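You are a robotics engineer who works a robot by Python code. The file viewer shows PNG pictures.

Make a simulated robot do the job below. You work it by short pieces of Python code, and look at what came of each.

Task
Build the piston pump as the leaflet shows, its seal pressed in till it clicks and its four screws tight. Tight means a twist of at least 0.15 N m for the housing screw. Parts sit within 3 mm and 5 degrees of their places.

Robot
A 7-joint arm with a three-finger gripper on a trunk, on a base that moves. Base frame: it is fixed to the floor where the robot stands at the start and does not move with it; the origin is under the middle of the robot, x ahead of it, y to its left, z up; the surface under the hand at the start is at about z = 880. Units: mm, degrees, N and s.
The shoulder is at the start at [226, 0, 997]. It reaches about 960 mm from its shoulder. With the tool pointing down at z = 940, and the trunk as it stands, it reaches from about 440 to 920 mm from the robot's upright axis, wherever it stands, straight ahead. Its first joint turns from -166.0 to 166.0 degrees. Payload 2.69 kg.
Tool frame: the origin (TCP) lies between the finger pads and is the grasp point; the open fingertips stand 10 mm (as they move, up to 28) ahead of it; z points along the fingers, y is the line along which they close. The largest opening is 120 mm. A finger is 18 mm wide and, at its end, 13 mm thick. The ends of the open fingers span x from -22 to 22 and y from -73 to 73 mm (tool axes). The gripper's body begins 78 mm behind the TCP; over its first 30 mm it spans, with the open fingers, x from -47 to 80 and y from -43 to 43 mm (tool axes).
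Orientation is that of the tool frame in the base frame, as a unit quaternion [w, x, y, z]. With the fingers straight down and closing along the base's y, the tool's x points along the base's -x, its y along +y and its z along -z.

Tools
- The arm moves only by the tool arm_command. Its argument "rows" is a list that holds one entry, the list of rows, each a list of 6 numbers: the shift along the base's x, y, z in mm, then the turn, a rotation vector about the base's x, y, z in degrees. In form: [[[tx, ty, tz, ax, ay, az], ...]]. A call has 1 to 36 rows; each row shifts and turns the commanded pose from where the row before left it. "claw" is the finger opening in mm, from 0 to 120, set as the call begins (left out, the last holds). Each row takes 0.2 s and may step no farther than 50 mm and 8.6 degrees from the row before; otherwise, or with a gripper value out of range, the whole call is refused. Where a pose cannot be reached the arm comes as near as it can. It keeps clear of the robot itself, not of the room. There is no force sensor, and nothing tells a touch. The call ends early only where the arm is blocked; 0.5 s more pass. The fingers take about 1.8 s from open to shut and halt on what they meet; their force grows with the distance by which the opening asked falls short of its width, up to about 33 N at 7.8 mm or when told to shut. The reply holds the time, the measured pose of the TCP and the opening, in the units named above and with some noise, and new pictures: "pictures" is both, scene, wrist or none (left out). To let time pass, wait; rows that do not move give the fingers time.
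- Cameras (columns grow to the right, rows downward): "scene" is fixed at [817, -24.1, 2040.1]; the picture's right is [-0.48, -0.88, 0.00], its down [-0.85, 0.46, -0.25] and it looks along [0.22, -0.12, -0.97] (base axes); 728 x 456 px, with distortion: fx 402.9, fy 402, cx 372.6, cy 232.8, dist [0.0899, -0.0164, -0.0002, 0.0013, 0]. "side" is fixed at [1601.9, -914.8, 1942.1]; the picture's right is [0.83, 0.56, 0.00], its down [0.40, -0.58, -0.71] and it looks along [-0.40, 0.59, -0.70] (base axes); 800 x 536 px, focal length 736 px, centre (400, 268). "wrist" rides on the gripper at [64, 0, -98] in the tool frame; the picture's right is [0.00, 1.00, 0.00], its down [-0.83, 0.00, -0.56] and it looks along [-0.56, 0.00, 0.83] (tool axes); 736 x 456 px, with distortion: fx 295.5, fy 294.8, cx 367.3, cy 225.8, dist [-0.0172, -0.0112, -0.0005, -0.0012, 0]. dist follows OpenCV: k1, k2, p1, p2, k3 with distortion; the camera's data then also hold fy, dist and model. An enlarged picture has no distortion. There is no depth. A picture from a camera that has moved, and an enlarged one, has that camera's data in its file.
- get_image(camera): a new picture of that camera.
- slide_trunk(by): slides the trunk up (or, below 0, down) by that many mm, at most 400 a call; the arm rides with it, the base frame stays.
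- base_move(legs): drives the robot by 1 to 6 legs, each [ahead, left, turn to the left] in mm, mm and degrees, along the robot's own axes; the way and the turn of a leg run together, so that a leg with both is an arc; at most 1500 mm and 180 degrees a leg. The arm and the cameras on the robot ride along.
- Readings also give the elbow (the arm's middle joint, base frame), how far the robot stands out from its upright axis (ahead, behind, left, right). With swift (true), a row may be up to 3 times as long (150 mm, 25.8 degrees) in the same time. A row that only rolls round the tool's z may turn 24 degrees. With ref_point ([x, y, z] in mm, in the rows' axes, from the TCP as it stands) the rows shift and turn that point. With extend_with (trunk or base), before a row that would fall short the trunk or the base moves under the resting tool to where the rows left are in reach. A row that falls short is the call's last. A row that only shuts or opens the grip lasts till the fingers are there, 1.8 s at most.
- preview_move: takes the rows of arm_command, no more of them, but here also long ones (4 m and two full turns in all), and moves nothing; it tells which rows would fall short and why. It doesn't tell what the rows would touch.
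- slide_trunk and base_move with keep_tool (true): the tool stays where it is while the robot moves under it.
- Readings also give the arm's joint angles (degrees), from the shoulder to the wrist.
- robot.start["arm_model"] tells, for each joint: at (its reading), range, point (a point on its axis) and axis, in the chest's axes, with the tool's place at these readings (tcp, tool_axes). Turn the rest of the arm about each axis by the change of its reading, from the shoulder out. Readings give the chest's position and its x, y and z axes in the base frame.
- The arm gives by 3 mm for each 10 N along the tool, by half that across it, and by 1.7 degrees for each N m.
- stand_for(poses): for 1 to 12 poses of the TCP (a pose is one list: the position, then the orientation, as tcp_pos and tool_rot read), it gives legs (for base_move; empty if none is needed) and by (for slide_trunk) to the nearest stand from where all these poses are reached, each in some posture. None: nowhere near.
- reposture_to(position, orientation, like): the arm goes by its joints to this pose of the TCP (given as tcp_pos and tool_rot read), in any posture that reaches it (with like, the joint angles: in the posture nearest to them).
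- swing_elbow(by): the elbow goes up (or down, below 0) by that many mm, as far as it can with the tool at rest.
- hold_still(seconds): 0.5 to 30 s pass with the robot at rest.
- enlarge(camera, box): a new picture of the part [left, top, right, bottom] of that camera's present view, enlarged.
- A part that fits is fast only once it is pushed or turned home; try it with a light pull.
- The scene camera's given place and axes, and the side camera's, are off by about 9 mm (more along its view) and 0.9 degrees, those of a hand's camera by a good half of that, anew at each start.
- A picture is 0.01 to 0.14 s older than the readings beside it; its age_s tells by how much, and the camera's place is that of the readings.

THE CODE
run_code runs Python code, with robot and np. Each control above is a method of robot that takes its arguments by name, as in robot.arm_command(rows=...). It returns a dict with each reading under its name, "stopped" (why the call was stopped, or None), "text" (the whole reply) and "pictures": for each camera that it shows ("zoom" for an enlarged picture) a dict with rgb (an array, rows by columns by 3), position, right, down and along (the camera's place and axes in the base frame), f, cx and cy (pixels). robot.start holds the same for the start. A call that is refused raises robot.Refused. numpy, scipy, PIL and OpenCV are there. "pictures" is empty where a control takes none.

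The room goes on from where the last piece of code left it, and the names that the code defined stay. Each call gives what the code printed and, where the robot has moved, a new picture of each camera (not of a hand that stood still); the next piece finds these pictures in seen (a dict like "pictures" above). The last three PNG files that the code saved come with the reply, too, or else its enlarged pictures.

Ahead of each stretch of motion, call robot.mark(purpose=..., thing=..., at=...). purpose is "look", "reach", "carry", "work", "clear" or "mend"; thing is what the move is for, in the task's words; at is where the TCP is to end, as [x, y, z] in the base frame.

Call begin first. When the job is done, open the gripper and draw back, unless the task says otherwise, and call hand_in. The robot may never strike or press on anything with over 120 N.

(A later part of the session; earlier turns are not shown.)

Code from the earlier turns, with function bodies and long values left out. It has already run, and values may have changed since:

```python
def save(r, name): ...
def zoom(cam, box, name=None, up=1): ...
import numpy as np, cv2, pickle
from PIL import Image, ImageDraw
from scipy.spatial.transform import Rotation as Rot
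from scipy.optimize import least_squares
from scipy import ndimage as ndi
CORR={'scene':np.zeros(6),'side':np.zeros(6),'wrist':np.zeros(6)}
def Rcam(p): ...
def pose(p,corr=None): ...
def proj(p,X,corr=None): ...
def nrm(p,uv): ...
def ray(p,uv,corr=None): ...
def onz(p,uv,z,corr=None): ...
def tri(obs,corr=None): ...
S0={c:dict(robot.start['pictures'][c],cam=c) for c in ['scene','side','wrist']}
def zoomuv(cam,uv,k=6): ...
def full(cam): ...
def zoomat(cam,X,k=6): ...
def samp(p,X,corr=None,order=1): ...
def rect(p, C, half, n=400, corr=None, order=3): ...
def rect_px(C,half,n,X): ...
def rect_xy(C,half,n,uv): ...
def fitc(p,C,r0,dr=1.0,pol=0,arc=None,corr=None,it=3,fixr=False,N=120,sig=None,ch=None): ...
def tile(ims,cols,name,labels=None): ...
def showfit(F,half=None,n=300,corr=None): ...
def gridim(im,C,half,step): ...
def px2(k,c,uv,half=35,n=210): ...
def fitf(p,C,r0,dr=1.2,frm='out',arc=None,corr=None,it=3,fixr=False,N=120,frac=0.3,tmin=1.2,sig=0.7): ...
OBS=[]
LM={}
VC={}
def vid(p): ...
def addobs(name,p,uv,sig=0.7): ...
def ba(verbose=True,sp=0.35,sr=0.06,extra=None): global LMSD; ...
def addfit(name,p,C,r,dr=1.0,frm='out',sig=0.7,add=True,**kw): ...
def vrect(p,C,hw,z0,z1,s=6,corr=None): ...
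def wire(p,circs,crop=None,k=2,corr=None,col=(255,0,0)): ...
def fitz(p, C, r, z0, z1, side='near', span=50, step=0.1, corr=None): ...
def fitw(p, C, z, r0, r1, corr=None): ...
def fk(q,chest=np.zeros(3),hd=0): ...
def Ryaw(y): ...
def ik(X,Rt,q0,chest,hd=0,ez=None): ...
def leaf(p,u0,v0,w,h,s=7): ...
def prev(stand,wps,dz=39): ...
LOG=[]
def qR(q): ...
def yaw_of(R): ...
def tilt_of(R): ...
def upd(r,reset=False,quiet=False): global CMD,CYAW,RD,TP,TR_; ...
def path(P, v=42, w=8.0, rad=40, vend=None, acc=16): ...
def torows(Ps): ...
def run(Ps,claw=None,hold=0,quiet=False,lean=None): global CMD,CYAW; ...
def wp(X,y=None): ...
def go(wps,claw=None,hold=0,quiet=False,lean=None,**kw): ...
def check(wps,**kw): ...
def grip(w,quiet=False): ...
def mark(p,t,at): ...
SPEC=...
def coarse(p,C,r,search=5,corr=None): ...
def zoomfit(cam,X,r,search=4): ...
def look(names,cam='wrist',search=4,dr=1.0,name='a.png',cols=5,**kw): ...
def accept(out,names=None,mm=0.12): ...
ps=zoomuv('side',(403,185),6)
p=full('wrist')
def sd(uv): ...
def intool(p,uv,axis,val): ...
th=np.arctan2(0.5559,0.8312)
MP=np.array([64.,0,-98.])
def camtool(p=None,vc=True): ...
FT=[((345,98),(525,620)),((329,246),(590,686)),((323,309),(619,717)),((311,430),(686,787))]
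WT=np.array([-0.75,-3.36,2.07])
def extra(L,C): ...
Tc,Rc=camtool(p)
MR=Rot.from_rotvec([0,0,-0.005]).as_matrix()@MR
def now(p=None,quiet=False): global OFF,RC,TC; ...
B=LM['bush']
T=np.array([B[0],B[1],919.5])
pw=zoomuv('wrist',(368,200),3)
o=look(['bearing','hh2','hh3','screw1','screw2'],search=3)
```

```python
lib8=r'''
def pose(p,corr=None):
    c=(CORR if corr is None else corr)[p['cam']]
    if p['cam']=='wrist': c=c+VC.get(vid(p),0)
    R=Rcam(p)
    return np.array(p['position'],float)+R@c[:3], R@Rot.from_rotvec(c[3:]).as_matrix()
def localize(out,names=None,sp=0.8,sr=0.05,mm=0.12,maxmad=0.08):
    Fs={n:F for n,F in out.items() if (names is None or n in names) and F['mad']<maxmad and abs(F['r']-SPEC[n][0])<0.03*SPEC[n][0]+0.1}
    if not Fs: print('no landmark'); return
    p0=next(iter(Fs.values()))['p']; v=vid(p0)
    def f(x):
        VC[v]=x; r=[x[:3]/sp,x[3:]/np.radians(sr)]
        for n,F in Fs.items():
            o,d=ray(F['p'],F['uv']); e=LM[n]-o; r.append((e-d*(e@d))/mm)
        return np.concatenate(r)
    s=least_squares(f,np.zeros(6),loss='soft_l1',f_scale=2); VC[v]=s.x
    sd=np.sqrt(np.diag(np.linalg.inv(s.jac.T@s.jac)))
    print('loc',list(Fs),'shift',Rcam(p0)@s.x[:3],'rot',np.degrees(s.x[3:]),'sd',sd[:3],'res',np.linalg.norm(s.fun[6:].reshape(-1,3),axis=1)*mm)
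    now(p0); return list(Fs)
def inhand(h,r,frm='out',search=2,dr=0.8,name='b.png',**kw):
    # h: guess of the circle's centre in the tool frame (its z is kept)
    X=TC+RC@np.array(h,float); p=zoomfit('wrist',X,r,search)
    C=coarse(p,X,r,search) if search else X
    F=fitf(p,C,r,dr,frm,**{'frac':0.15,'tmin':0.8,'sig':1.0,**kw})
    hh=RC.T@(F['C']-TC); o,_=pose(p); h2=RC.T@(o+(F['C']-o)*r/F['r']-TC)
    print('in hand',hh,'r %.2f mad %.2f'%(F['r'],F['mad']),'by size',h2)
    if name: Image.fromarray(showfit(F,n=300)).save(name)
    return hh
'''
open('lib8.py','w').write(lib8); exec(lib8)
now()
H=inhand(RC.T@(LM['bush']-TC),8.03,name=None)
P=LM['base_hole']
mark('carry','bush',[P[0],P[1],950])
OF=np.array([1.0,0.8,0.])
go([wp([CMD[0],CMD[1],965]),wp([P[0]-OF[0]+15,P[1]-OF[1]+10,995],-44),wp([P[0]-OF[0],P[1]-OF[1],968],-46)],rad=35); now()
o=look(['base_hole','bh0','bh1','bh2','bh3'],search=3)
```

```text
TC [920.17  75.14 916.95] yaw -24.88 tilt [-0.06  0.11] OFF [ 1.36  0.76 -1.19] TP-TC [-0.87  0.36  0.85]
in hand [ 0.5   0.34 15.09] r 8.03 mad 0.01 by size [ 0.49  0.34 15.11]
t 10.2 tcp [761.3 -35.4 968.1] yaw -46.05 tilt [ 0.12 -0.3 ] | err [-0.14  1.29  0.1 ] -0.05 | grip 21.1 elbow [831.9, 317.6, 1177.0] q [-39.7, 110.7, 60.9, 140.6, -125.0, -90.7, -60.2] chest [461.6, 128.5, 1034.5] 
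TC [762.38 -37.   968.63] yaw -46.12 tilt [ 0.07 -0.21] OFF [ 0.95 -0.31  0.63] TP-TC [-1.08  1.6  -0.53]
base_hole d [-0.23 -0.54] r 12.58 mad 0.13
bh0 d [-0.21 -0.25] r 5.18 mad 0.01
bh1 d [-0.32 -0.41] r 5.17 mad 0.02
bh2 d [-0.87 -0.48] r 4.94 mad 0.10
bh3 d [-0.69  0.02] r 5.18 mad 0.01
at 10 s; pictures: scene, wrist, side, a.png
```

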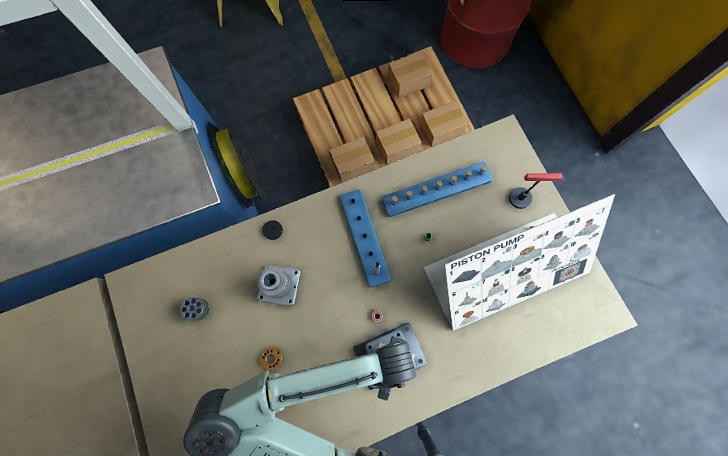

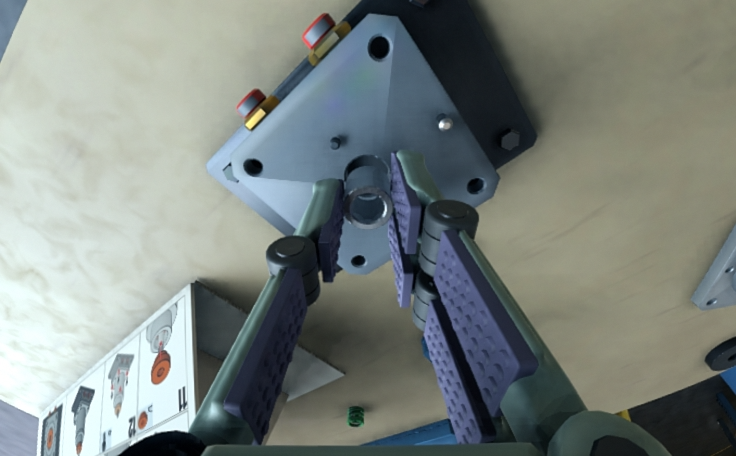

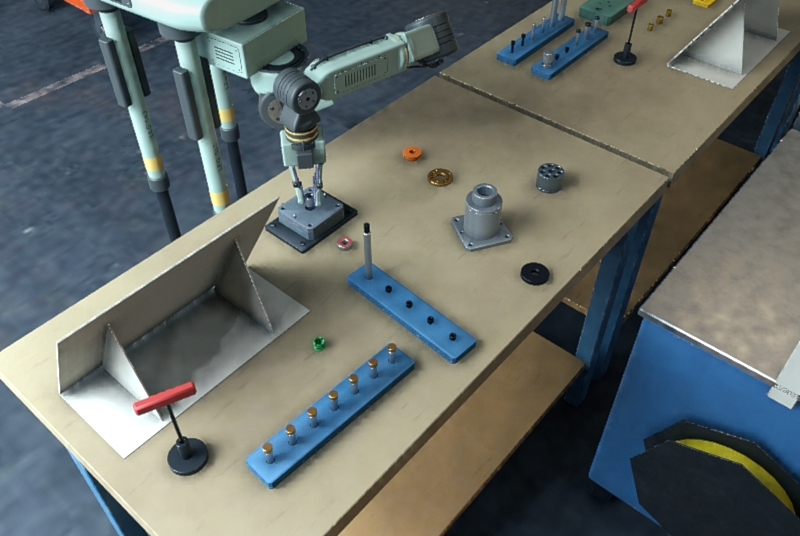

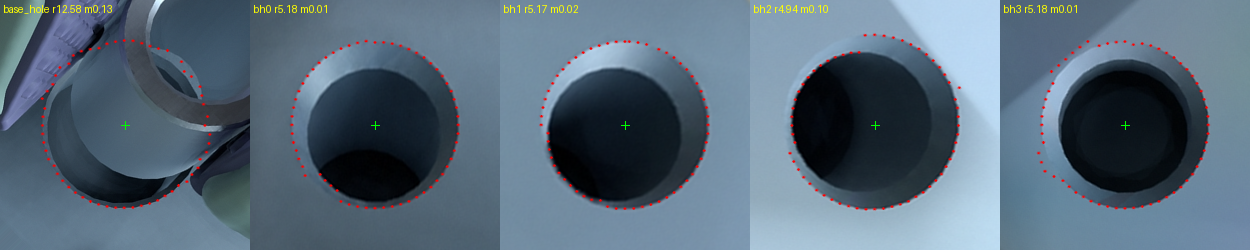

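```python
for i in range(4): SPEC['bh%d'%i]=(5.15,'out'); SPEC['hh%d'%i]=(5.15,'out')
o=look(['bh0','bh1','bh2','bh3'],search=2,dr=0.7,frac=0.04,tmin=0.4,sig=1.5)
for ob in OBS:
    if ob['name'][:2]=='bh' and ob['p']['cam']=='scene': ob['sig']=1.5
accept(o,mm=0.07)
def extra(L,C):
    b=np.array([L['bh%d'%i][:2] for i in range(4)]); c=L['base_hole'][:2]; d=b-c
    J=np.array([[0,1],[-1,0]])
    return np.r_[(C['wrist'][:3]-WT)/0.4,(L['bush'][2]-902)/0.5,np.concatenate([(J@d[i]-d[(i+1)%4])/0.03 for i in range(4)])]
ba(extra=extra,sp=0.6)
for v in VC.values(): print(v[:3],np.degrees(v[3:]))
now(); P=LM['base_hole']; print(P,[LM['bh%d'%i] for i in range(4)])
H=inhand(H,8.03)
bot=TC+RC@(H+[0,0,22]); print('bottom',bot,'err',bot[:2]-P[:2])
ps=zoomuv('side',proj(S0['side'],P+[0,0,15]),6)
Image.fromarray(wire(ps,[(bot,10.9),(P,12.1),(TC+RC@H,8.03)],crop=60,k=3)).save('c.png')
```

```text
bh0 d [-0.2  -0.25] r 5.18 mad 0.01
bh1 d [-0.32 -0.41] r 5.17 mad 0.02
bh2 d [-0.69 -0.26] r 5.18 mad 0.01
bh3 d [-0.69  0.02] r 5.18 mad 0.01
scene [-5.25 -2.32  4.34] [ 0.33 -0.09  0.51] sd [1.61 2.66 1.64] [0.13 0.08 0.09]
side [-0.95  0.67 -3.48] [-0.35 -0.16 -0.06] sd [2.44 1.89 2.67] [0.07 0.08 0.08]
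wrist [-0.73 -3.24  1.99] [-0.09  0.16  0.3 ] sd [0.38 0.37 0.35] [0.08 0.07 0.08]
rms 0.4338041474177512 n 97 views 5
big []
[-0.12  0.34  0.01] [-0.01  0.02  0.02]
[ 0.55 -0.16 -0.06] [-0.01  0.02 -0.01]
[-0.01  0.23  0.21] [-0.01 -0.    0.04]
[-0.71 -0.31 -0.57] [ 0.01 -0.04 -0.03]
[0.31 0.03 0.27] [ 0.    0.01 -0.01]
TC [762.73 -36.89 968.41] yaw -46.11 tilt [ 0.07 -0.21] OFF [ 1.3  -0.2   0.41] TP-TC [-1.43  1.49 -0.31]
[762.   -35.77 921.99] [array([807.17,   0.65, 922.  ]), array([798.42, -80.94, 922.01]), array([716.83, -72.19, 921.99]), array([725.58,   9.4 , 921.99])]
in hand [ 0.64  0.39 15.09] r 8.04 mad 0.01 by size [ 0.68  0.38 15.01]
bottom [762.61 -36.3  931.32] err [ 0.62 -0.53]
at 10 s; pictures: a.png, b.png, c.png
```

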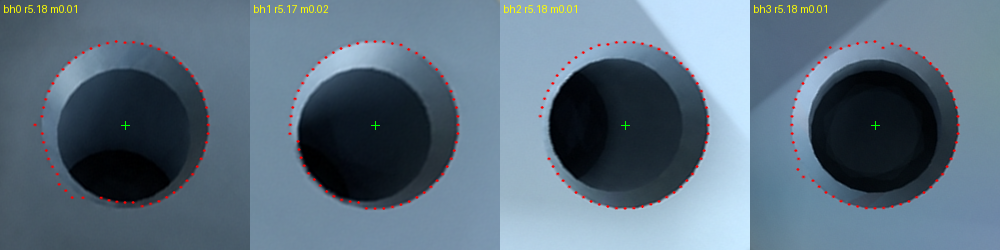

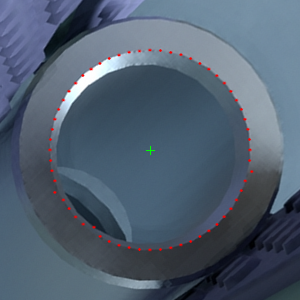

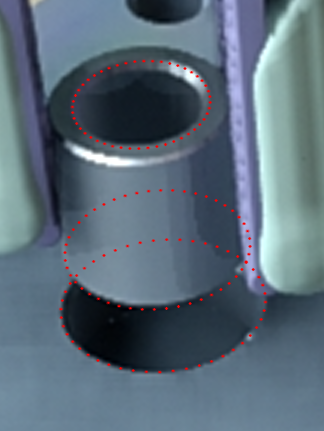

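```python
e=P[:2]-bot[:2]
mark('carry','bush',[P[0],P[1],950])
go([wp([CMD[0]+e[0],CMD[1]+e[1],CMD[2]-6]),wp([CMD[0]+e[0],CMD[1]+e[1],CMD[2]-18.6])],v=5,rad=2); now()
for i in range(4): SPEC['bh%d'%i]=(5.18,'out'); SPEC['hh%d'%i]=(5.16,'out')
BH=['bh0','bh1','bh2','bh3']
def locb(names=BH,name='a.png'):
    o=look(names,search=2.5,dr=0.7,frac=0.05,tmin=0.4,sig=1.5,name=name); localize(o,mm=0.07); return o
o=locb()
H=inhand(H,8.03); bot=TC+RC@(H+[0,0,22]); print('bottom',bot,'err',bot[:2]-P[:2])
ps=zoomuv('side',proj(S0['side'],P+[0,0,15]),6)
Image.fromarray(wire(ps,[(P,12.1),(TC+RC@H,8.03)],crop=60,k=3)).save('c.png')
```

```text
t 11.4 tcp [761.1 -34.9 950.7] yaw -46.05 tilt [ 0.08 -0.41] | err [0.28 1.26 1.3 ] -0.05 | grip 21.1 elbow [835.7, 319.9, 1170.6] q [-39.8, 109.6, 63.5, 142.4, -122.4, -89.0, -60.7] chest [461.4, 128.3, 1034.5] 
TC [761.6  -35.28 951.83] yaw -46.12 tilt [ 0.02 -0.38] OFF [0.78 0.87 2.43] TP-TC [-0.5   0.38 -1.13]
bh0 d [0.41 0.72] r 5.23 mad 0.01
bh1 d [ 0.24 -0.21] r 5.21 mad 0.02
bh2 d [-0.75 -0.09] r 5.22 mad 0.01
bh3 d [-0.68  0.85] r 5.23 mad 0.01
loc ['bh0', 'bh1', 'bh2', 'bh3'] shift [ 0.78 -0.85 -1.48] rot [-0.   -0.01 -0.01] sd [0.12 0.13 0.09] res [0.05 0.02 0.02 0.04]
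TC [762.36 -36.15 950.35] yaw -46.11 tilt [ 0.01 -0.4 ] OFF [1.54 0.   0.95] TP-TC [-1.26  1.25  0.35]
in hand [ 0.63  0.36 15.09] r 8.04 mad 0.01 by size [ 0.72  0.36 14.94]
bottom [762.19 -35.71 913.26] err [0.19 0.06]
at 11 s; pictures: scene, wrist, side, a.png, b.png, c.png
```

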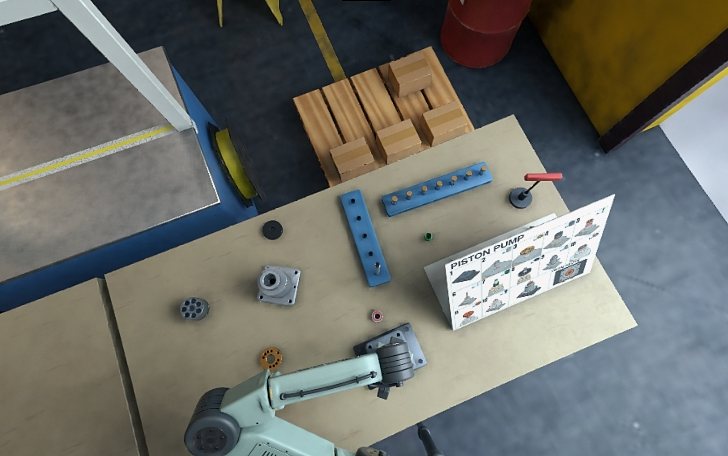

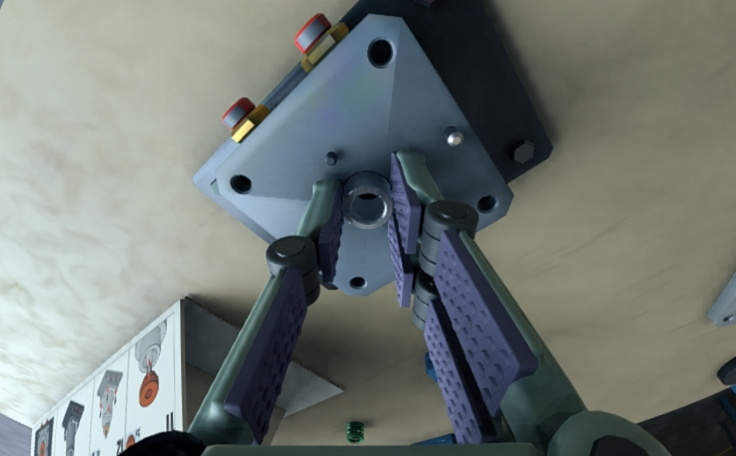

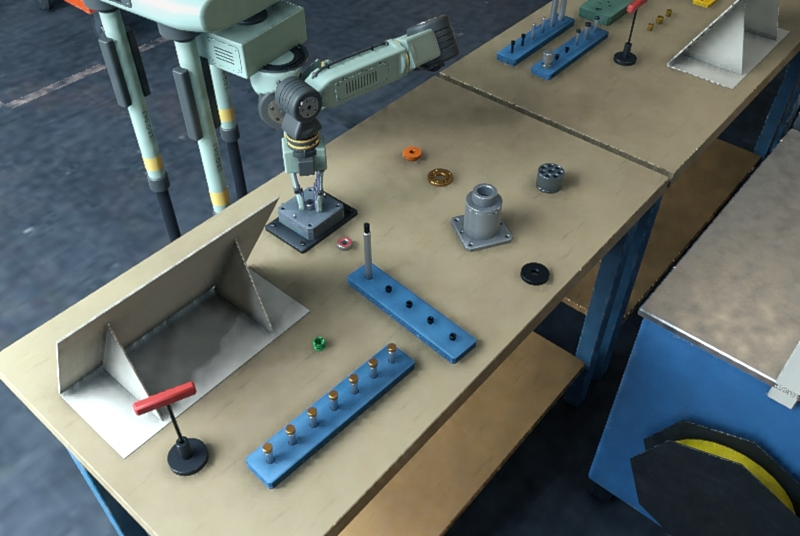

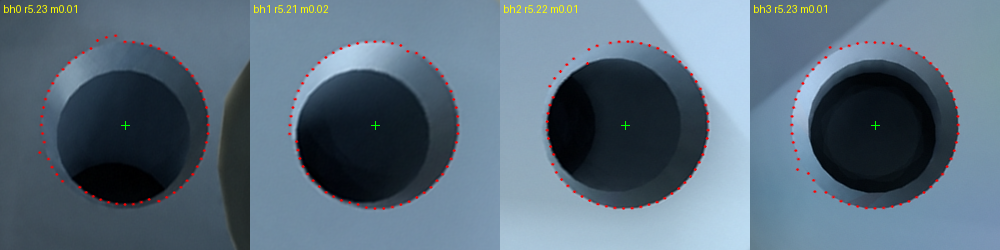

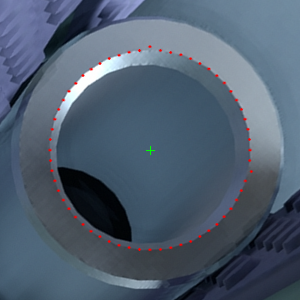

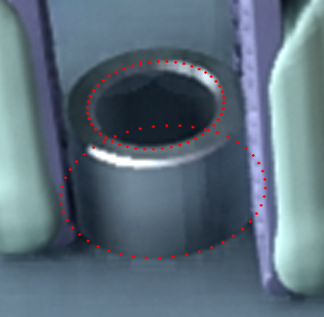

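```python
mark('clear','bush',CMD)
grip(30); now(); o=locb()
def height(C,r,frm='out',cams=('wrist','side'),search=2,dr=0.8,name='b.png',**kw):
    Fs=[]
    for c in cams:
        p=zoomfit(c,C,r,search); X=coarse(p,C,r,search) if search else C
        Fs.append(fitf(p,X,r,dr,frm,**{'frac':0.15,'tmin':0.8,'sig':1.0 if c=='wrist' else 0.7,**kw}))
    X,e=tri([(F['p'],F['uv']) for F in Fs]); print('centre',X,'miss',np.round(e,2),'r',[round(F['r'],2) for F in Fs],'mad',[round(F['mad'],2) for F in Fs])
    if name: tile([showfit(F,n=250) for F in Fs],len(Fs),name)
    return X
X=height(np.array([P[0],P[1],934.]),8.03)
```

```text
t 12.0 tcp [761.1 -34.8 950.5] yaw -46.16 tilt [ 0.11 -0.04] | err [0.28 1.36 1.1 ] -0.16 | grip 29.5 elbow [838.0, 316.6, 1173.6] q [-39.5, 110.0, 63.7, 142.3, -122.4, -89.1, -60.9] chest [461.6, 128.5, 1034.4] 
TC [760.66 -34.29 949.77] yaw -46.14 tilt [ 0.19 -0.03] OFF [-0.15  1.86  0.37] TP-TC [ 0.44 -0.51  0.73]
bh0 d [-1.46  1.73] r 5.43 mad 0.12
bh1 d [-2.04  1.99] r 5.14 mad 0.01
bh2 d [-1.82  2.06] r 5.14 mad 0.01
bh3 d [-1.82  1.8 ] r 5.15 mad 0.01
loc ['bh1', 'bh2', 'bh3'] shift [ 1.8  -1.77  0.34] rot [-0.    0.   -0.02] sd [0.12 0.14 0.12] res [0.03 0.03 0.01]
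TC [762.47 -36.07 950.11] yaw -46.12 tilt [ 0.18 -0.03] OFF [1.65 0.09 0.71] TP-TC [-1.37  1.27  0.39]
centre [762.08 -35.72 933.97] miss [0.03 0.03] r [np.float64(8.01), np.float64(8.01)] mad [0.01, 0.08]
at 12 s; pictures: scene, wrist, side, a.png, b.png
```

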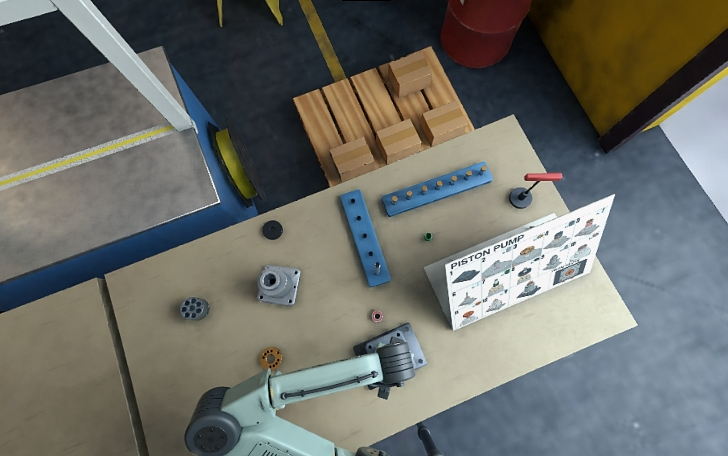

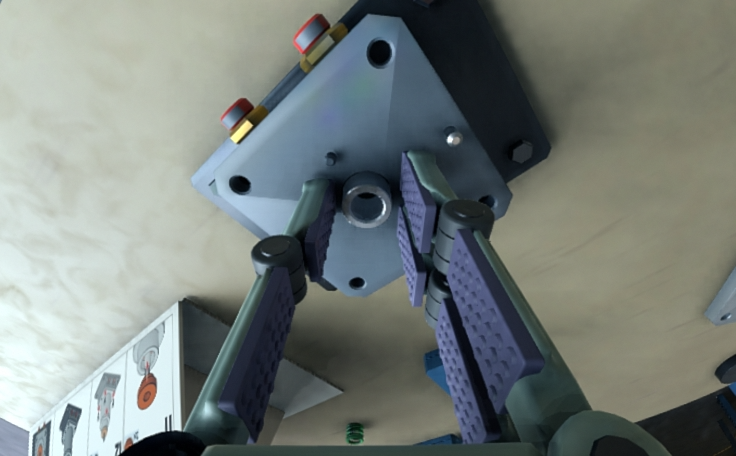

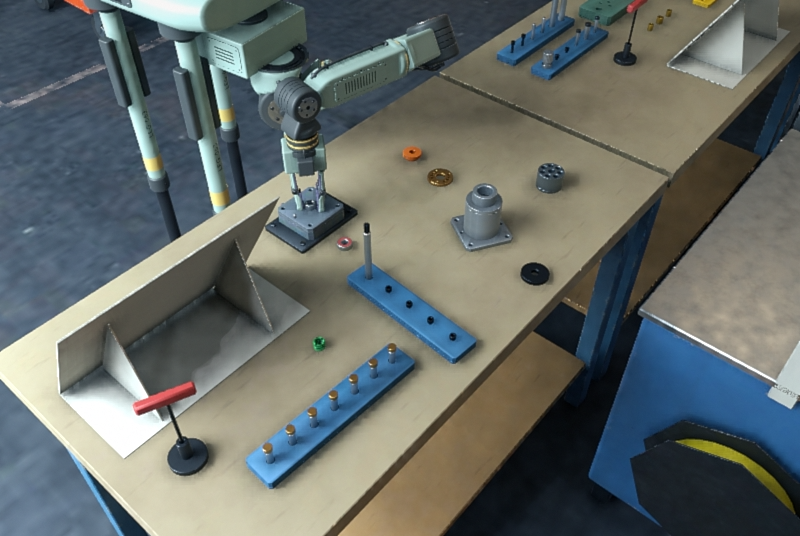

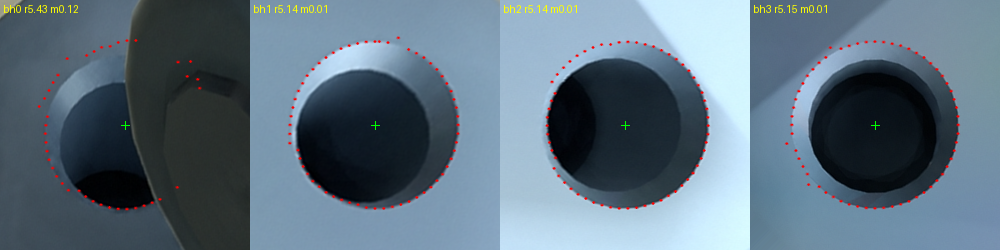

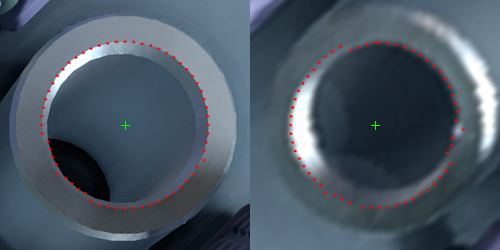

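```python
lib9=r'''
BIAS=np.array([1.35,-1.3,-0.2])
def now(p=None,quiet=False):
    global TC,RC,OFF,BIAS
    loc=p is not None
    p=p or full('wrist'); v=vid(p)
    if v not in VC:
        T0,_=camtool(p,vc=False); VC[v]=np.r_[Rcam(p).T@(TP+BIAS-T0),0,0,0]
    TC,RC=camtool(p); OFF=TC-CMD
    if loc: BIAS=TC-TP
    LOG[-1].update(tc=TC.copy(),rc=RC.copy(),loc=loc)
    if not quiet and loc: print('TC',TC,'yaw %.2f'%yaw_of(RC),'tilt',tilt_of(RC),'OFF',OFF,'BIAS',BIAS)
def localize(out,names=None,sp=0.7,sr=0.06,mm=0.12,maxmad=0.06):
    Fs={n:F for n,F in out.items() if (names is None or n in names) and F['mad']<maxmad and abs(F['r']-SPEC[n][0])<0.015*SPEC[n][0]+0.08}
    if not Fs: print('no landmark'); return
    p0=next(iter(Fs.values()))['p']; v=vid(p0); x0=VC.get(v,np.zeros(6)).copy()
    def f(x):
        VC[v]=x; r=[(x[:3]-x0[:3])/sp,x[3:]/np.radians(sr)]
        for n,F in Fs.items():
            o,d=ray(F['p'],F['uv']); e=LM[n]-o; r.append((e-d*(e@d))/mm)
        return np.concatenate(r)
    s=least_squares(f,x0,loss='soft_l1',f_scale=2); VC[v]=s.x
    sd=np.sqrt(np.diag(np.linalg.inv(s.jac.T@s.jac)))
    print('loc',list(Fs),'shift',Rcam(p0)@(s.x-x0)[:3],'rot',np.degrees(s.x[3:]),'sd',sd[:3],'res',np.linalg.norm(s.fun[6:].reshape(-1,3),axis=1)*mm)
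    now(p0); return list(Fs)
def vis(X,p=None,margin=14):
    # is X in the hand camera's picture and not behind a finger (by colour)?
    p=p or full('wrist'); o,R=pose(p)
    if (np.array(X)-o)@R[:,2]<20: return False
    n=(np.array(X)-o)@R; 
    if np.hypot(n[0],n[1])/n[2]>1.5: return False
    u,v=proj(p,X)
    return margin<u<736-margin and margin<v<440-margin
def tipz(w):
    # the fingertip corner of the +x finger, from the hand camera
    p0=full('wrist'); X=TC+RC@np.array([21.75,w/2,TIP(w)]); p=zoomuv('wrist',proj(p0,X),6)
    im=p['rgb'].astype(int); m=(im[...,2]>im[...,1]+12)&(im[...,2]>im[...,0]+8)&(im[...,0]>=im[...,1]-6)
    m=ndi.binary_opening(m,iterations=2); lab,n=ndi.label(m); m=lab==(np.bincount(lab.ravel())[1:].argmax()+1)
    ys,xs=np.where(m); j=(ys+0.5*xs).argmin(); o,d=ray(p,(xs[j]+.5,ys[j]+.5)); o=RC.T@(o-TC); d=RC.T@d
    q=o+d*(21.75-o[0])/d[0]; print('tip at opening',w,q); return q
def TIP(w): return 26.7-60+np.sqrt(60**2-(w/2-17)**2)
'''
open('lib9.py','w').write(lib9); exec(lib9)
now(full('wrist')); tipz(29.5)
V=LM['valve']; print(V)
mark('reach','valve plate',[V[0],V[1],907])
go([wp([CMD[0],CMD[1],985])],v=30,vend=6) if False else None
Ps=path([[*CMD,CYAW],wp([CMD[0],CMD[1],1000],-40),wp([V[0]-25,V[1]-40,990],40),wp([V[0]-1.2,V[1]-0.5,945],52)],rad=35)
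print(len(Ps),Ps[:4])
run(Ps,claw=76); now()
tipz(76)
o=look(['valve','seal','barrel','hh2','hh3','hh1'],search=3)
```

```text
TC [762.47 -36.07 950.11] yaw -46.12 tilt [ 0.18 -0.03] OFF [1.65 0.09 0.71] BIAS [ 1.37 -1.27 -0.39]
tip at opening 29.5 [21.75 17.81 -2.53]
[911.71 248.92 887.91]
16 [[760.82 -36.16 962.2  -44.48]
 [762.12 -33.62 988.58 -40.51]
 [771.58 -15.2  999.14 -33.16]
 [783.47   7.93 998.2  -25.61]]
t 15.6 tcp [910.7 249.9 945.4] yaw 51.85 tilt [0.   0.26] | err [0.19 1.48 0.4 ] -0.15 | grip 76.1 elbow [629.8, 471.4, 1135.7] q [-84.0, 104.5, 72.9, 124.6, -111.6, -95.5, -95.3] chest [461.6, 128.4, 1034.2] 
tip at opening 76 [21.75 39.   20.53]
valve d [ 0.39 -0.53] r 12.11 mad 0.01
seal d [ 0.43 -0.49] r 7.84 mad 0.02
barrel d [-1.37 -1.41] r 8.17 mad 0.02
hh2 d [-0.2   0.02] r 5.12 mad 0.01
hh3 d [-0.7 -0.4] r 5.12 mad 0.01
hh1 d [-1.25 -1.15] r 4.55 mad 0.21
at 16 s; pictures: scene, wrist, side, a.png
```

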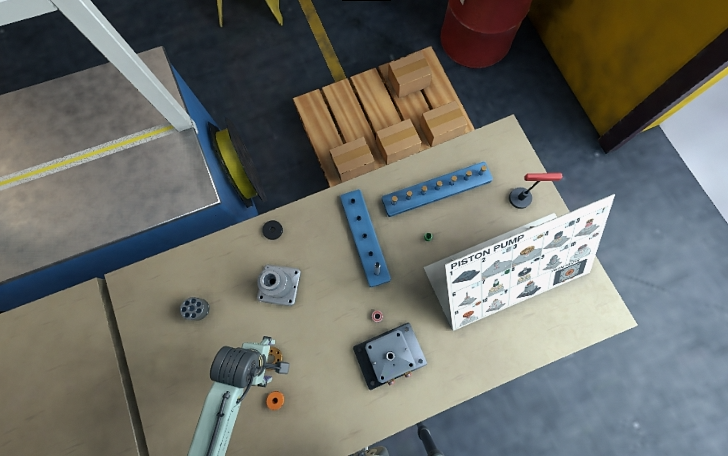

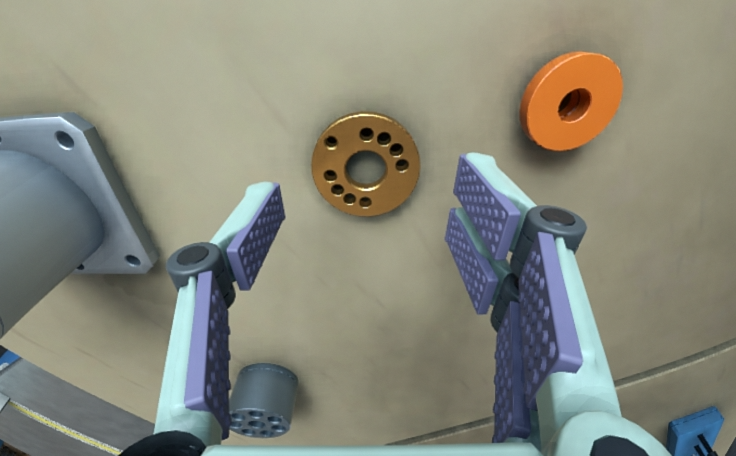

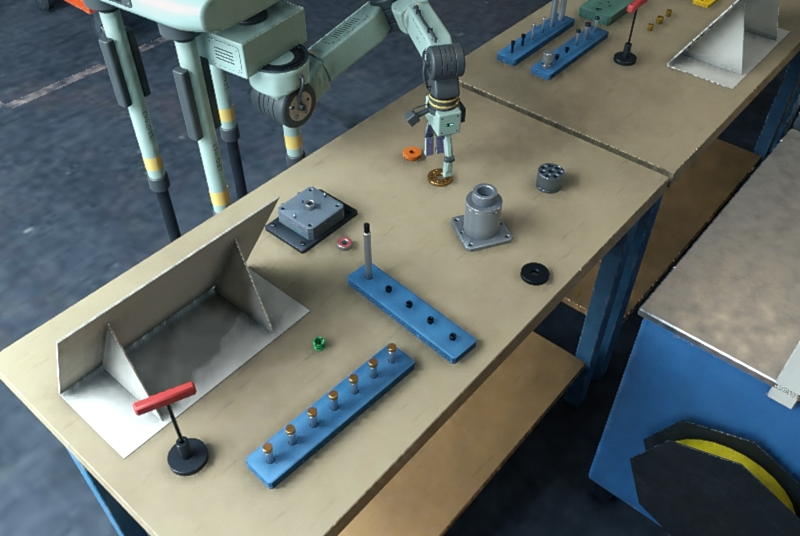

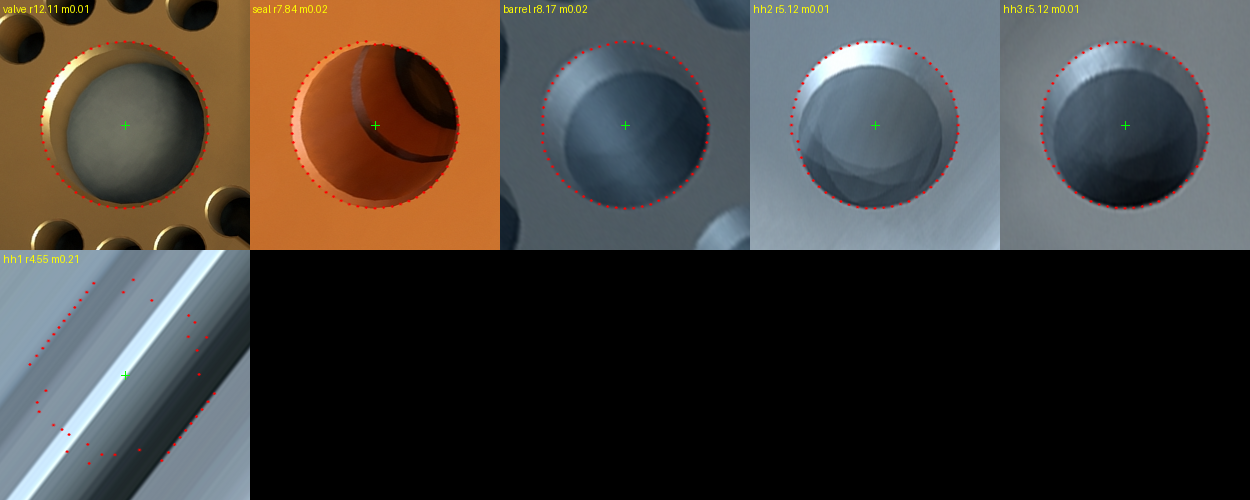

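```python
accept(o,['valve','seal','barrel','hh2','hh3'],mm=0.08); ba(extra=extra,sp=0.9,sr=0.08)
now(full('wrist')); V=LM['valve']; P=LM['base_hole']; print(V,P)
pt=zoomuv('wrist',(462,190),4)
im=pt['rgb'].copy()
for x in (21.75,4.1,-4.1,-21.75):
    for z,c in ((22,(255,0,0)),(24,(0,255,0)),(26,(0,0,255))):
        u=proj(pt,TC+RC@np.array([x,38,z])); cv2.circle(im,(int(u[0]),int(u[1])),2,c,-1)
Image.fromarray(cv2.resize(im,None,fx=1.6,fy=1.6)).save('b.png')
a=np.radians(-79.7); X=V+24*np.array([np.cos(a),np.sin(a),0]); p=zoomfit('wrist',X,4,3); F=fitf(p,coarse(p,X,3.8,2),3.8,0.8,frac=0.1,sig=1.0)
d=F['C']-V; VANG=np.degrees(np.arctan2(d[1],d[0])); print('pin hole',np.linalg.norm(d),VANG,F['r'],F['mad'])
Image.fromarray(showfit(F)).save('a.png')
d=LM['bh0']-LM['bh3']+LM['bh1']-LM['bh2']; BYAW=np.degrees(np.arctan2(d[1],d[0])); print('base yaw',BYAW)
```

```text
scene [-5.53 -2.37  4.53] [ 0.32 -0.09  0.47] sd [1.62 2.68 1.96] [0.13 0.08 0.1 ]
side [ 0.15  0.91 -2.92] [-0.33 -0.2  -0.07] sd [2.7  1.91 3.17] [0.07 0.09 0.09]
wrist [-0.69 -3.39  1.93] [-0.07  0.14  0.26] sd [0.35 0.36 0.35] [0.08 0.08 0.09]
rms 0.4261949277532663 n 102 views 6
big []
TC [911.28 249.36 945.62] yaw 51.95 tilt [-0.18  0.25] OFF [0.77 0.95 0.62] BIAS [ 0.58 -0.54  0.22]
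[911.39 249.11 887.94] [761.87 -35.64 922.12]
pin hole 24.074143328755415 -79.15167595374535 3.7866767589065944 0.005272982740703203
base yaw -6.082615624482506
at 16 s; pictures: b.png, a.png
```

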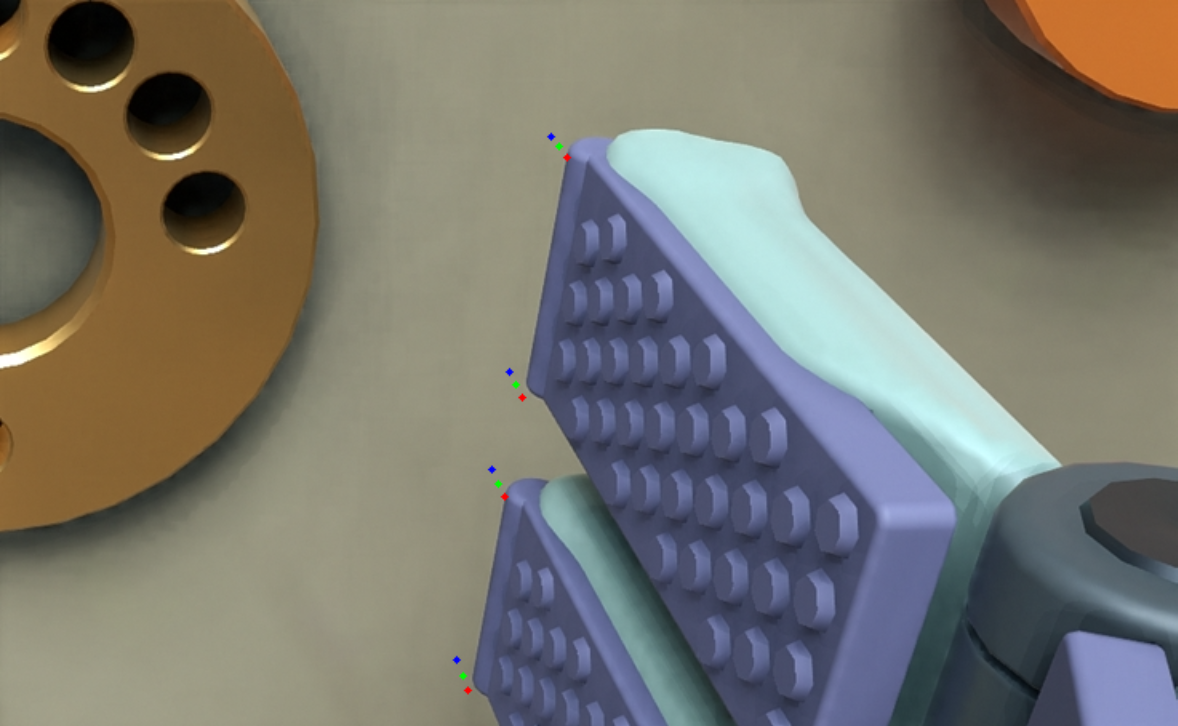

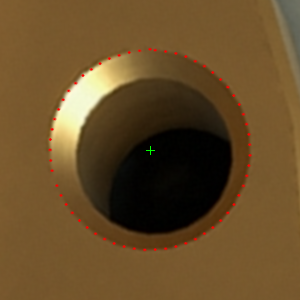

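```python
def TIP(w): return 27.2-62+np.sqrt(62**2-(w/2-17)**2)
T=np.array([V[0],V[1],908.2])
go([wp(T-OFF*[1,1,0.5])],v=25); now()
o=look(['valve','seal','hh2','hh3','barrel'],search=2.5); localize(o)
print('finger centre - plate',TC[:2]-V[:2],'tip z at 59',TC[2]-TIP(59))
```

```text
t 16.7 tcp [912.3 248.  910. ] yaw 51.69 tilt [0.   0.26] | err [ 1.68 -0.16  2.11] -0.31 | grip 76.1 elbow [632.8, 475.4, 1119.1] q [-84.0, 102.4, 77.4, 126.9, -107.2, -92.6, -96.1] chest [461.4, 128.5, 1033.5] 
valve d [ 1.7  -0.51] r 12.31 mad 0.01
seal d [ 0.58 -0.23] r 7.93 mad 0.01
hh2 d [ 0.77 -2.33] r 6.07 mad 0.14
hh3 d [ 1.45 -0.71] r 5.67 mad 0.15
barrel d [ 224.1  -270.11] r 357.48 mad 0.07
loc ['valve', 'seal'] shift [-1.21  1.05 -1.1 ] rot [0.01 0.01 0.02] sd [0.18 0.16 0.23] res [0.07 0.05]
TC [911.64 248.51 909.11] yaw 51.84 tilt [-0.    0.31] OFF [1.02 0.35 1.22] BIAS [-0.66  0.51 -0.89]
finger centre - plate [ 0.25 -0.6 ] tip z at 59 883.1800023913808
at 17 s; pictures: scene, wrist, side, a.png
```

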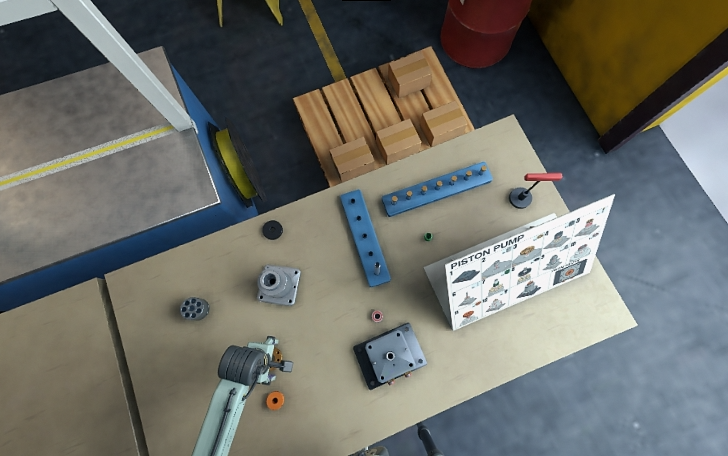

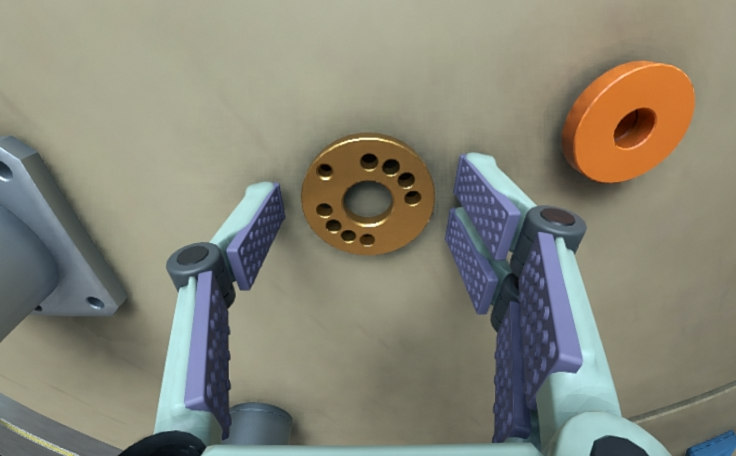

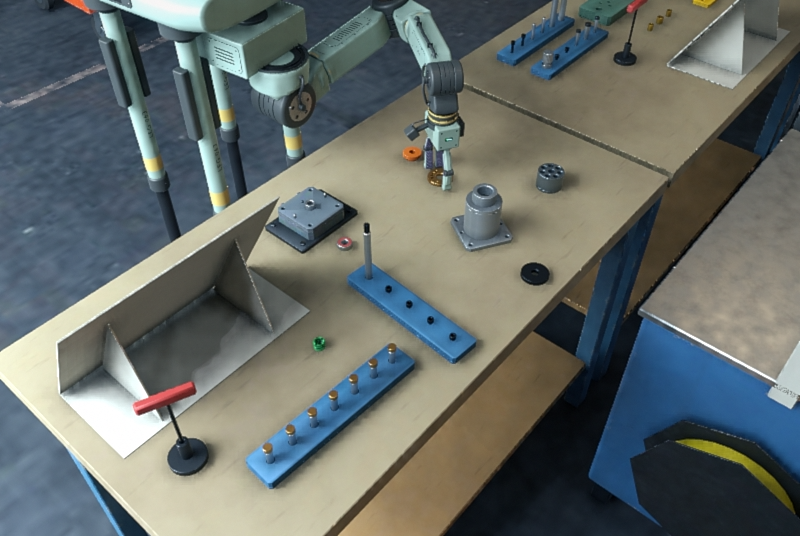

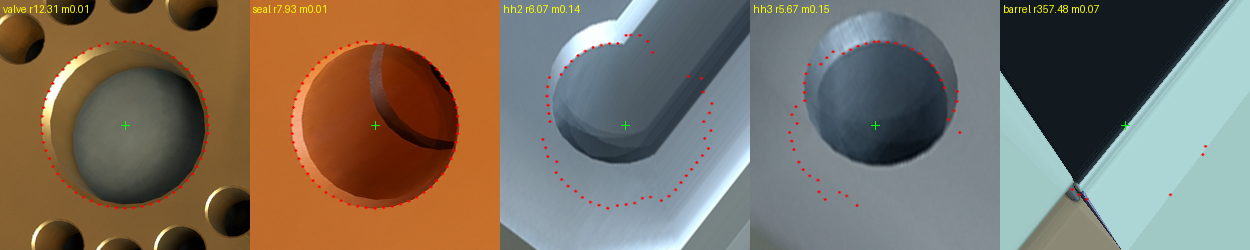

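```python
lib10=r'''
def now(p=None,quiet=False):
    global TC,RC,OFF
    loc=p is not None
    p=p or full('wrist'); v=vid(p)
    if v not in VC:
        T0,_=camtool(p,vc=False); est=0.6*(CMD+OFF)+0.2*TP+0.2*T0
        VC[v]=np.r_[Rcam(p).T@(est-T0),0,0,0]; LOG[-1]['t0']=T0
    TC,RC=camtool(p)
    if loc: OFF=TC-CMD
    LOG[-1].update(tc=TC.copy(),rc=RC.copy(),loc=loc)
    if not quiet and loc: print('TC',TC,'yaw %.2f'%yaw_of(RC),'tilt',tilt_of(RC),'OFF',OFF)
def lookloc(names,search=2.5,name='a.png',**kw):
    p=full('wrist'); ns=[n for n in names if vis(LM[n],p)]
    o=look(ns,search=search,name=name,**kw); localize(o,mm=0.1); return o
'''
open('lib10.py','w').write(lib10); exec(lib10)
SPEC['valve']=(12.16,'out'); SPEC['seal']=(7.87,'out'); SPEC['barrel']=(8.22,'out'); SPEC['bearing']=(13.55,'in'); SPEC['swash']=(8.62,'out')
run(np.array([wp(CMD+[-0.2,0.6,-1.7])]),claw=53,hold=2); now()
o=lookloc(['seal','hh3'],dr=0.8)
H=inhand(RC.T@(V-TC),12.16)
def pinang(H,guess):
    C=TC+RC@H; a=np.radians(guess); X=C+24*np.array([np.cos(a),np.sin(a),0]); p=zoomfit('wrist',X,4,3); F=fitf(p,coarse(p,X,3.8,2),3.8,0.8,frac=0.1,sig=1.0)
    d=F['C']-C; A=np.degrees(np.arctan2(d[1],d[0])); print('pin hole',np.linalg.norm(d),A,F['r'],F['mad']); return A
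VANG=pinang(H,VANG)
```

```text
t 17.8 tcp [911.7 251.1 908.5] yaw 51.70 tilt [-0.26 -0.25] | err [1.28 2.34 2.31] -0.30 | grip 59.6 elbow [629.3, 473.5, 1116.2] q [-84.2, 102.0, 77.6, 126.6, -107.3, -92.6, -95.6] chest [461.4, 128.5, 1033.6] 
seal d [ 0.31 -0.26] r 7.83 mad 0.01
hh3 d [ 0.36 -0.45] r 5.17 mad 0.01
loc ['seal', 'hh3'] shift [-0.3   0.33 -0.04] rot [-0.    0.02 -0.02] sd [0.27 0.16 0.11] res [0.01 0.02]
TC [911.38 250.25 907.57] yaw 51.78 tilt [-0.16 -0.17] OFF [0.96 1.49 1.38]
in hand [ 0.89  0.14 19.64] r 12.16 mad 0.01 by size [ 0.86  0.14 19.68]
pin hole 24.062131397168137 -79.21569329753781 3.784538604320993 0.004469245896146834
at 18 s; pictures: scene, wrist, side, a.png, b.png
```

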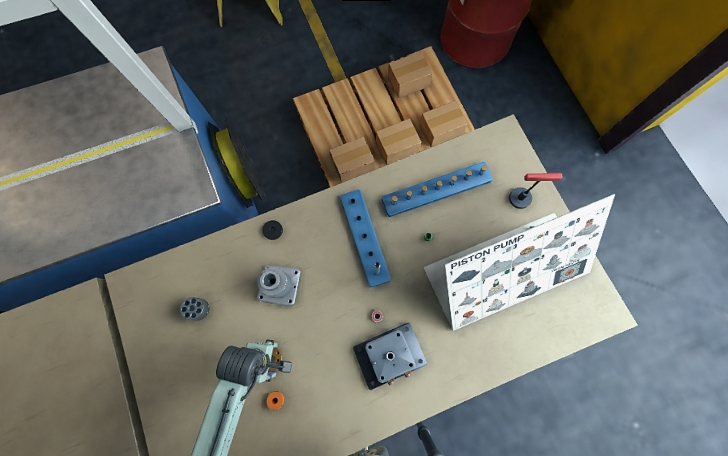

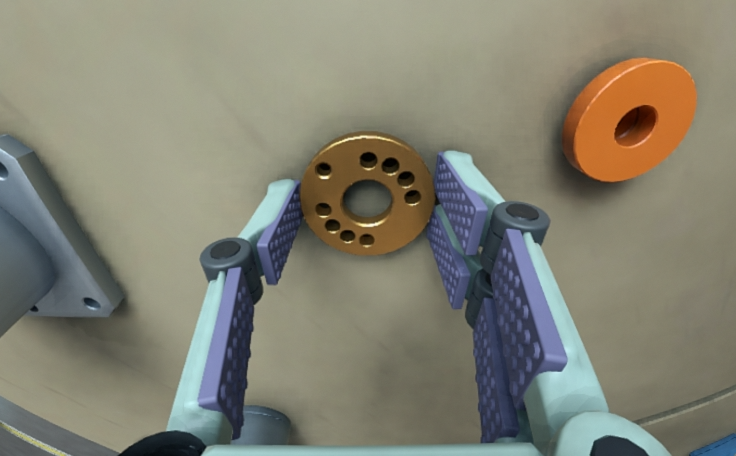

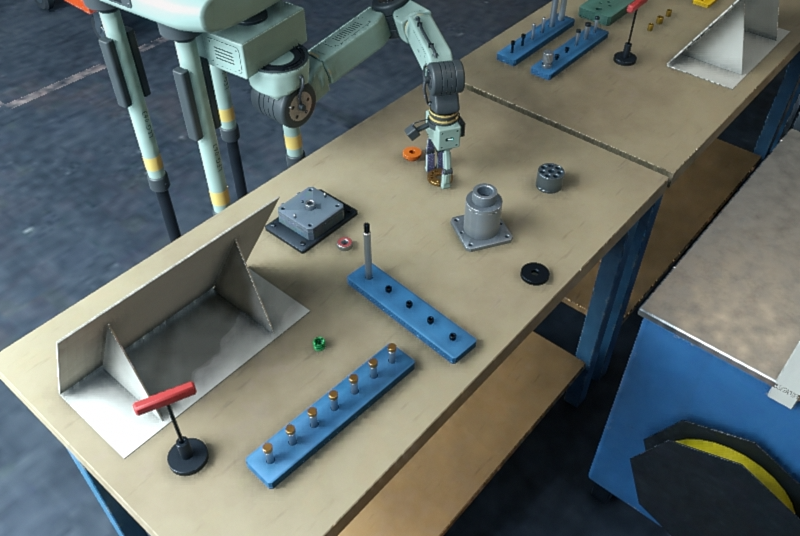

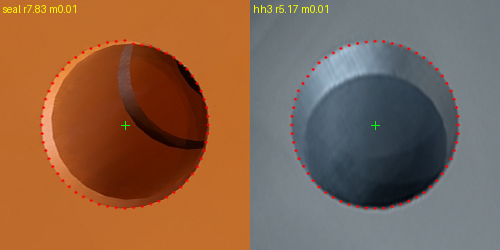

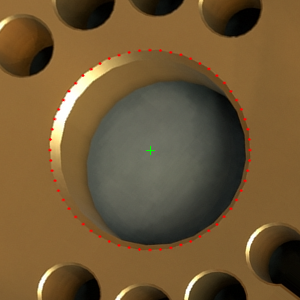

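```python
yT=BYAW-180-(VANG-yaw_of(RC)); print(yT)
OFP=np.array([1.45,-0.05,0.6])
def target(Xpart,h,yaw): return np.array(Xpart)-Ryaw(yaw)@np.array(h)
T=target([P[0],P[1],946.5],H,yT)-OFP
mark('carry','valve plate',T-[0,0,16])
go([wp([CMD[0],CMD[1],960],48),wp([T[0]+15,T[1]+25,992],yT+4),wp(T,yT+0.1)],rad=35); OFF=OFP.copy(); now()
o=locb()
H=inhand(H,12.16); A=pinang(H,174); C=TC+RC@(H+[0,0,8]); print('bottom',C,'err',C[:2]-P[:2],'angle err',(A-BYAW)%360-180)
ps=zoomuv('side',proj(S0['side'],P+[0,0,15]),6)
Image.fromarray(wire(ps,[(TC+RC@H,12.16),(C,29.8)],crop=100,k=2)).save('c.png')
```

```text
-55.09149297574169
t 21.6 tcp [762.  -34.6 966.1] yaw -54.92 tilt [-0.05 -0.1 ] | err [1.19 1.79 0.56] 0.07 | grip 59.6 elbow [847.2, 315.3, 1162.5] q [-37.9, 107.6, 61.0, 141.0, -123.4, -93.1, -53.4] chest [462.0, 128.8, 1035.9] 
bh0 d [0.73 0.32] r 5.31 mad 0.09
bh1 d [0.51 0.42] r 5.19 mad 0.02
bh2 d [-0.2   0.28] r 5.02 mad 0.09
bh3 d [-0.11  1.03] r 5.20 mad 0.01
loc ['bh1', 'bh3'] shift [ 0.12 -1.06 -0.99] rot [-0.   -0.02  0.02] sd [0.16 0.19 0.15] res [0.02 0.02]
TC [761.99 -36.75 965.1 ] yaw -54.92 tilt [ 0.03 -0.08] OFF [ 1.18 -0.36 -0.44]
in hand [ 0.86  0.15 19.64] r 12.17 mad 0.02 by size [ 0.92  0.15 19.52]
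pin hole 24.10208447622773 173.95303452332593 3.789025268613465 0.007178741397273702
bottom [761.63 -36.   937.46] err [-0.23 -0.37] angle err 0.03565014780843967
at 22 s; pictures: scene, wrist, side, a.png, b.png, c.png
```

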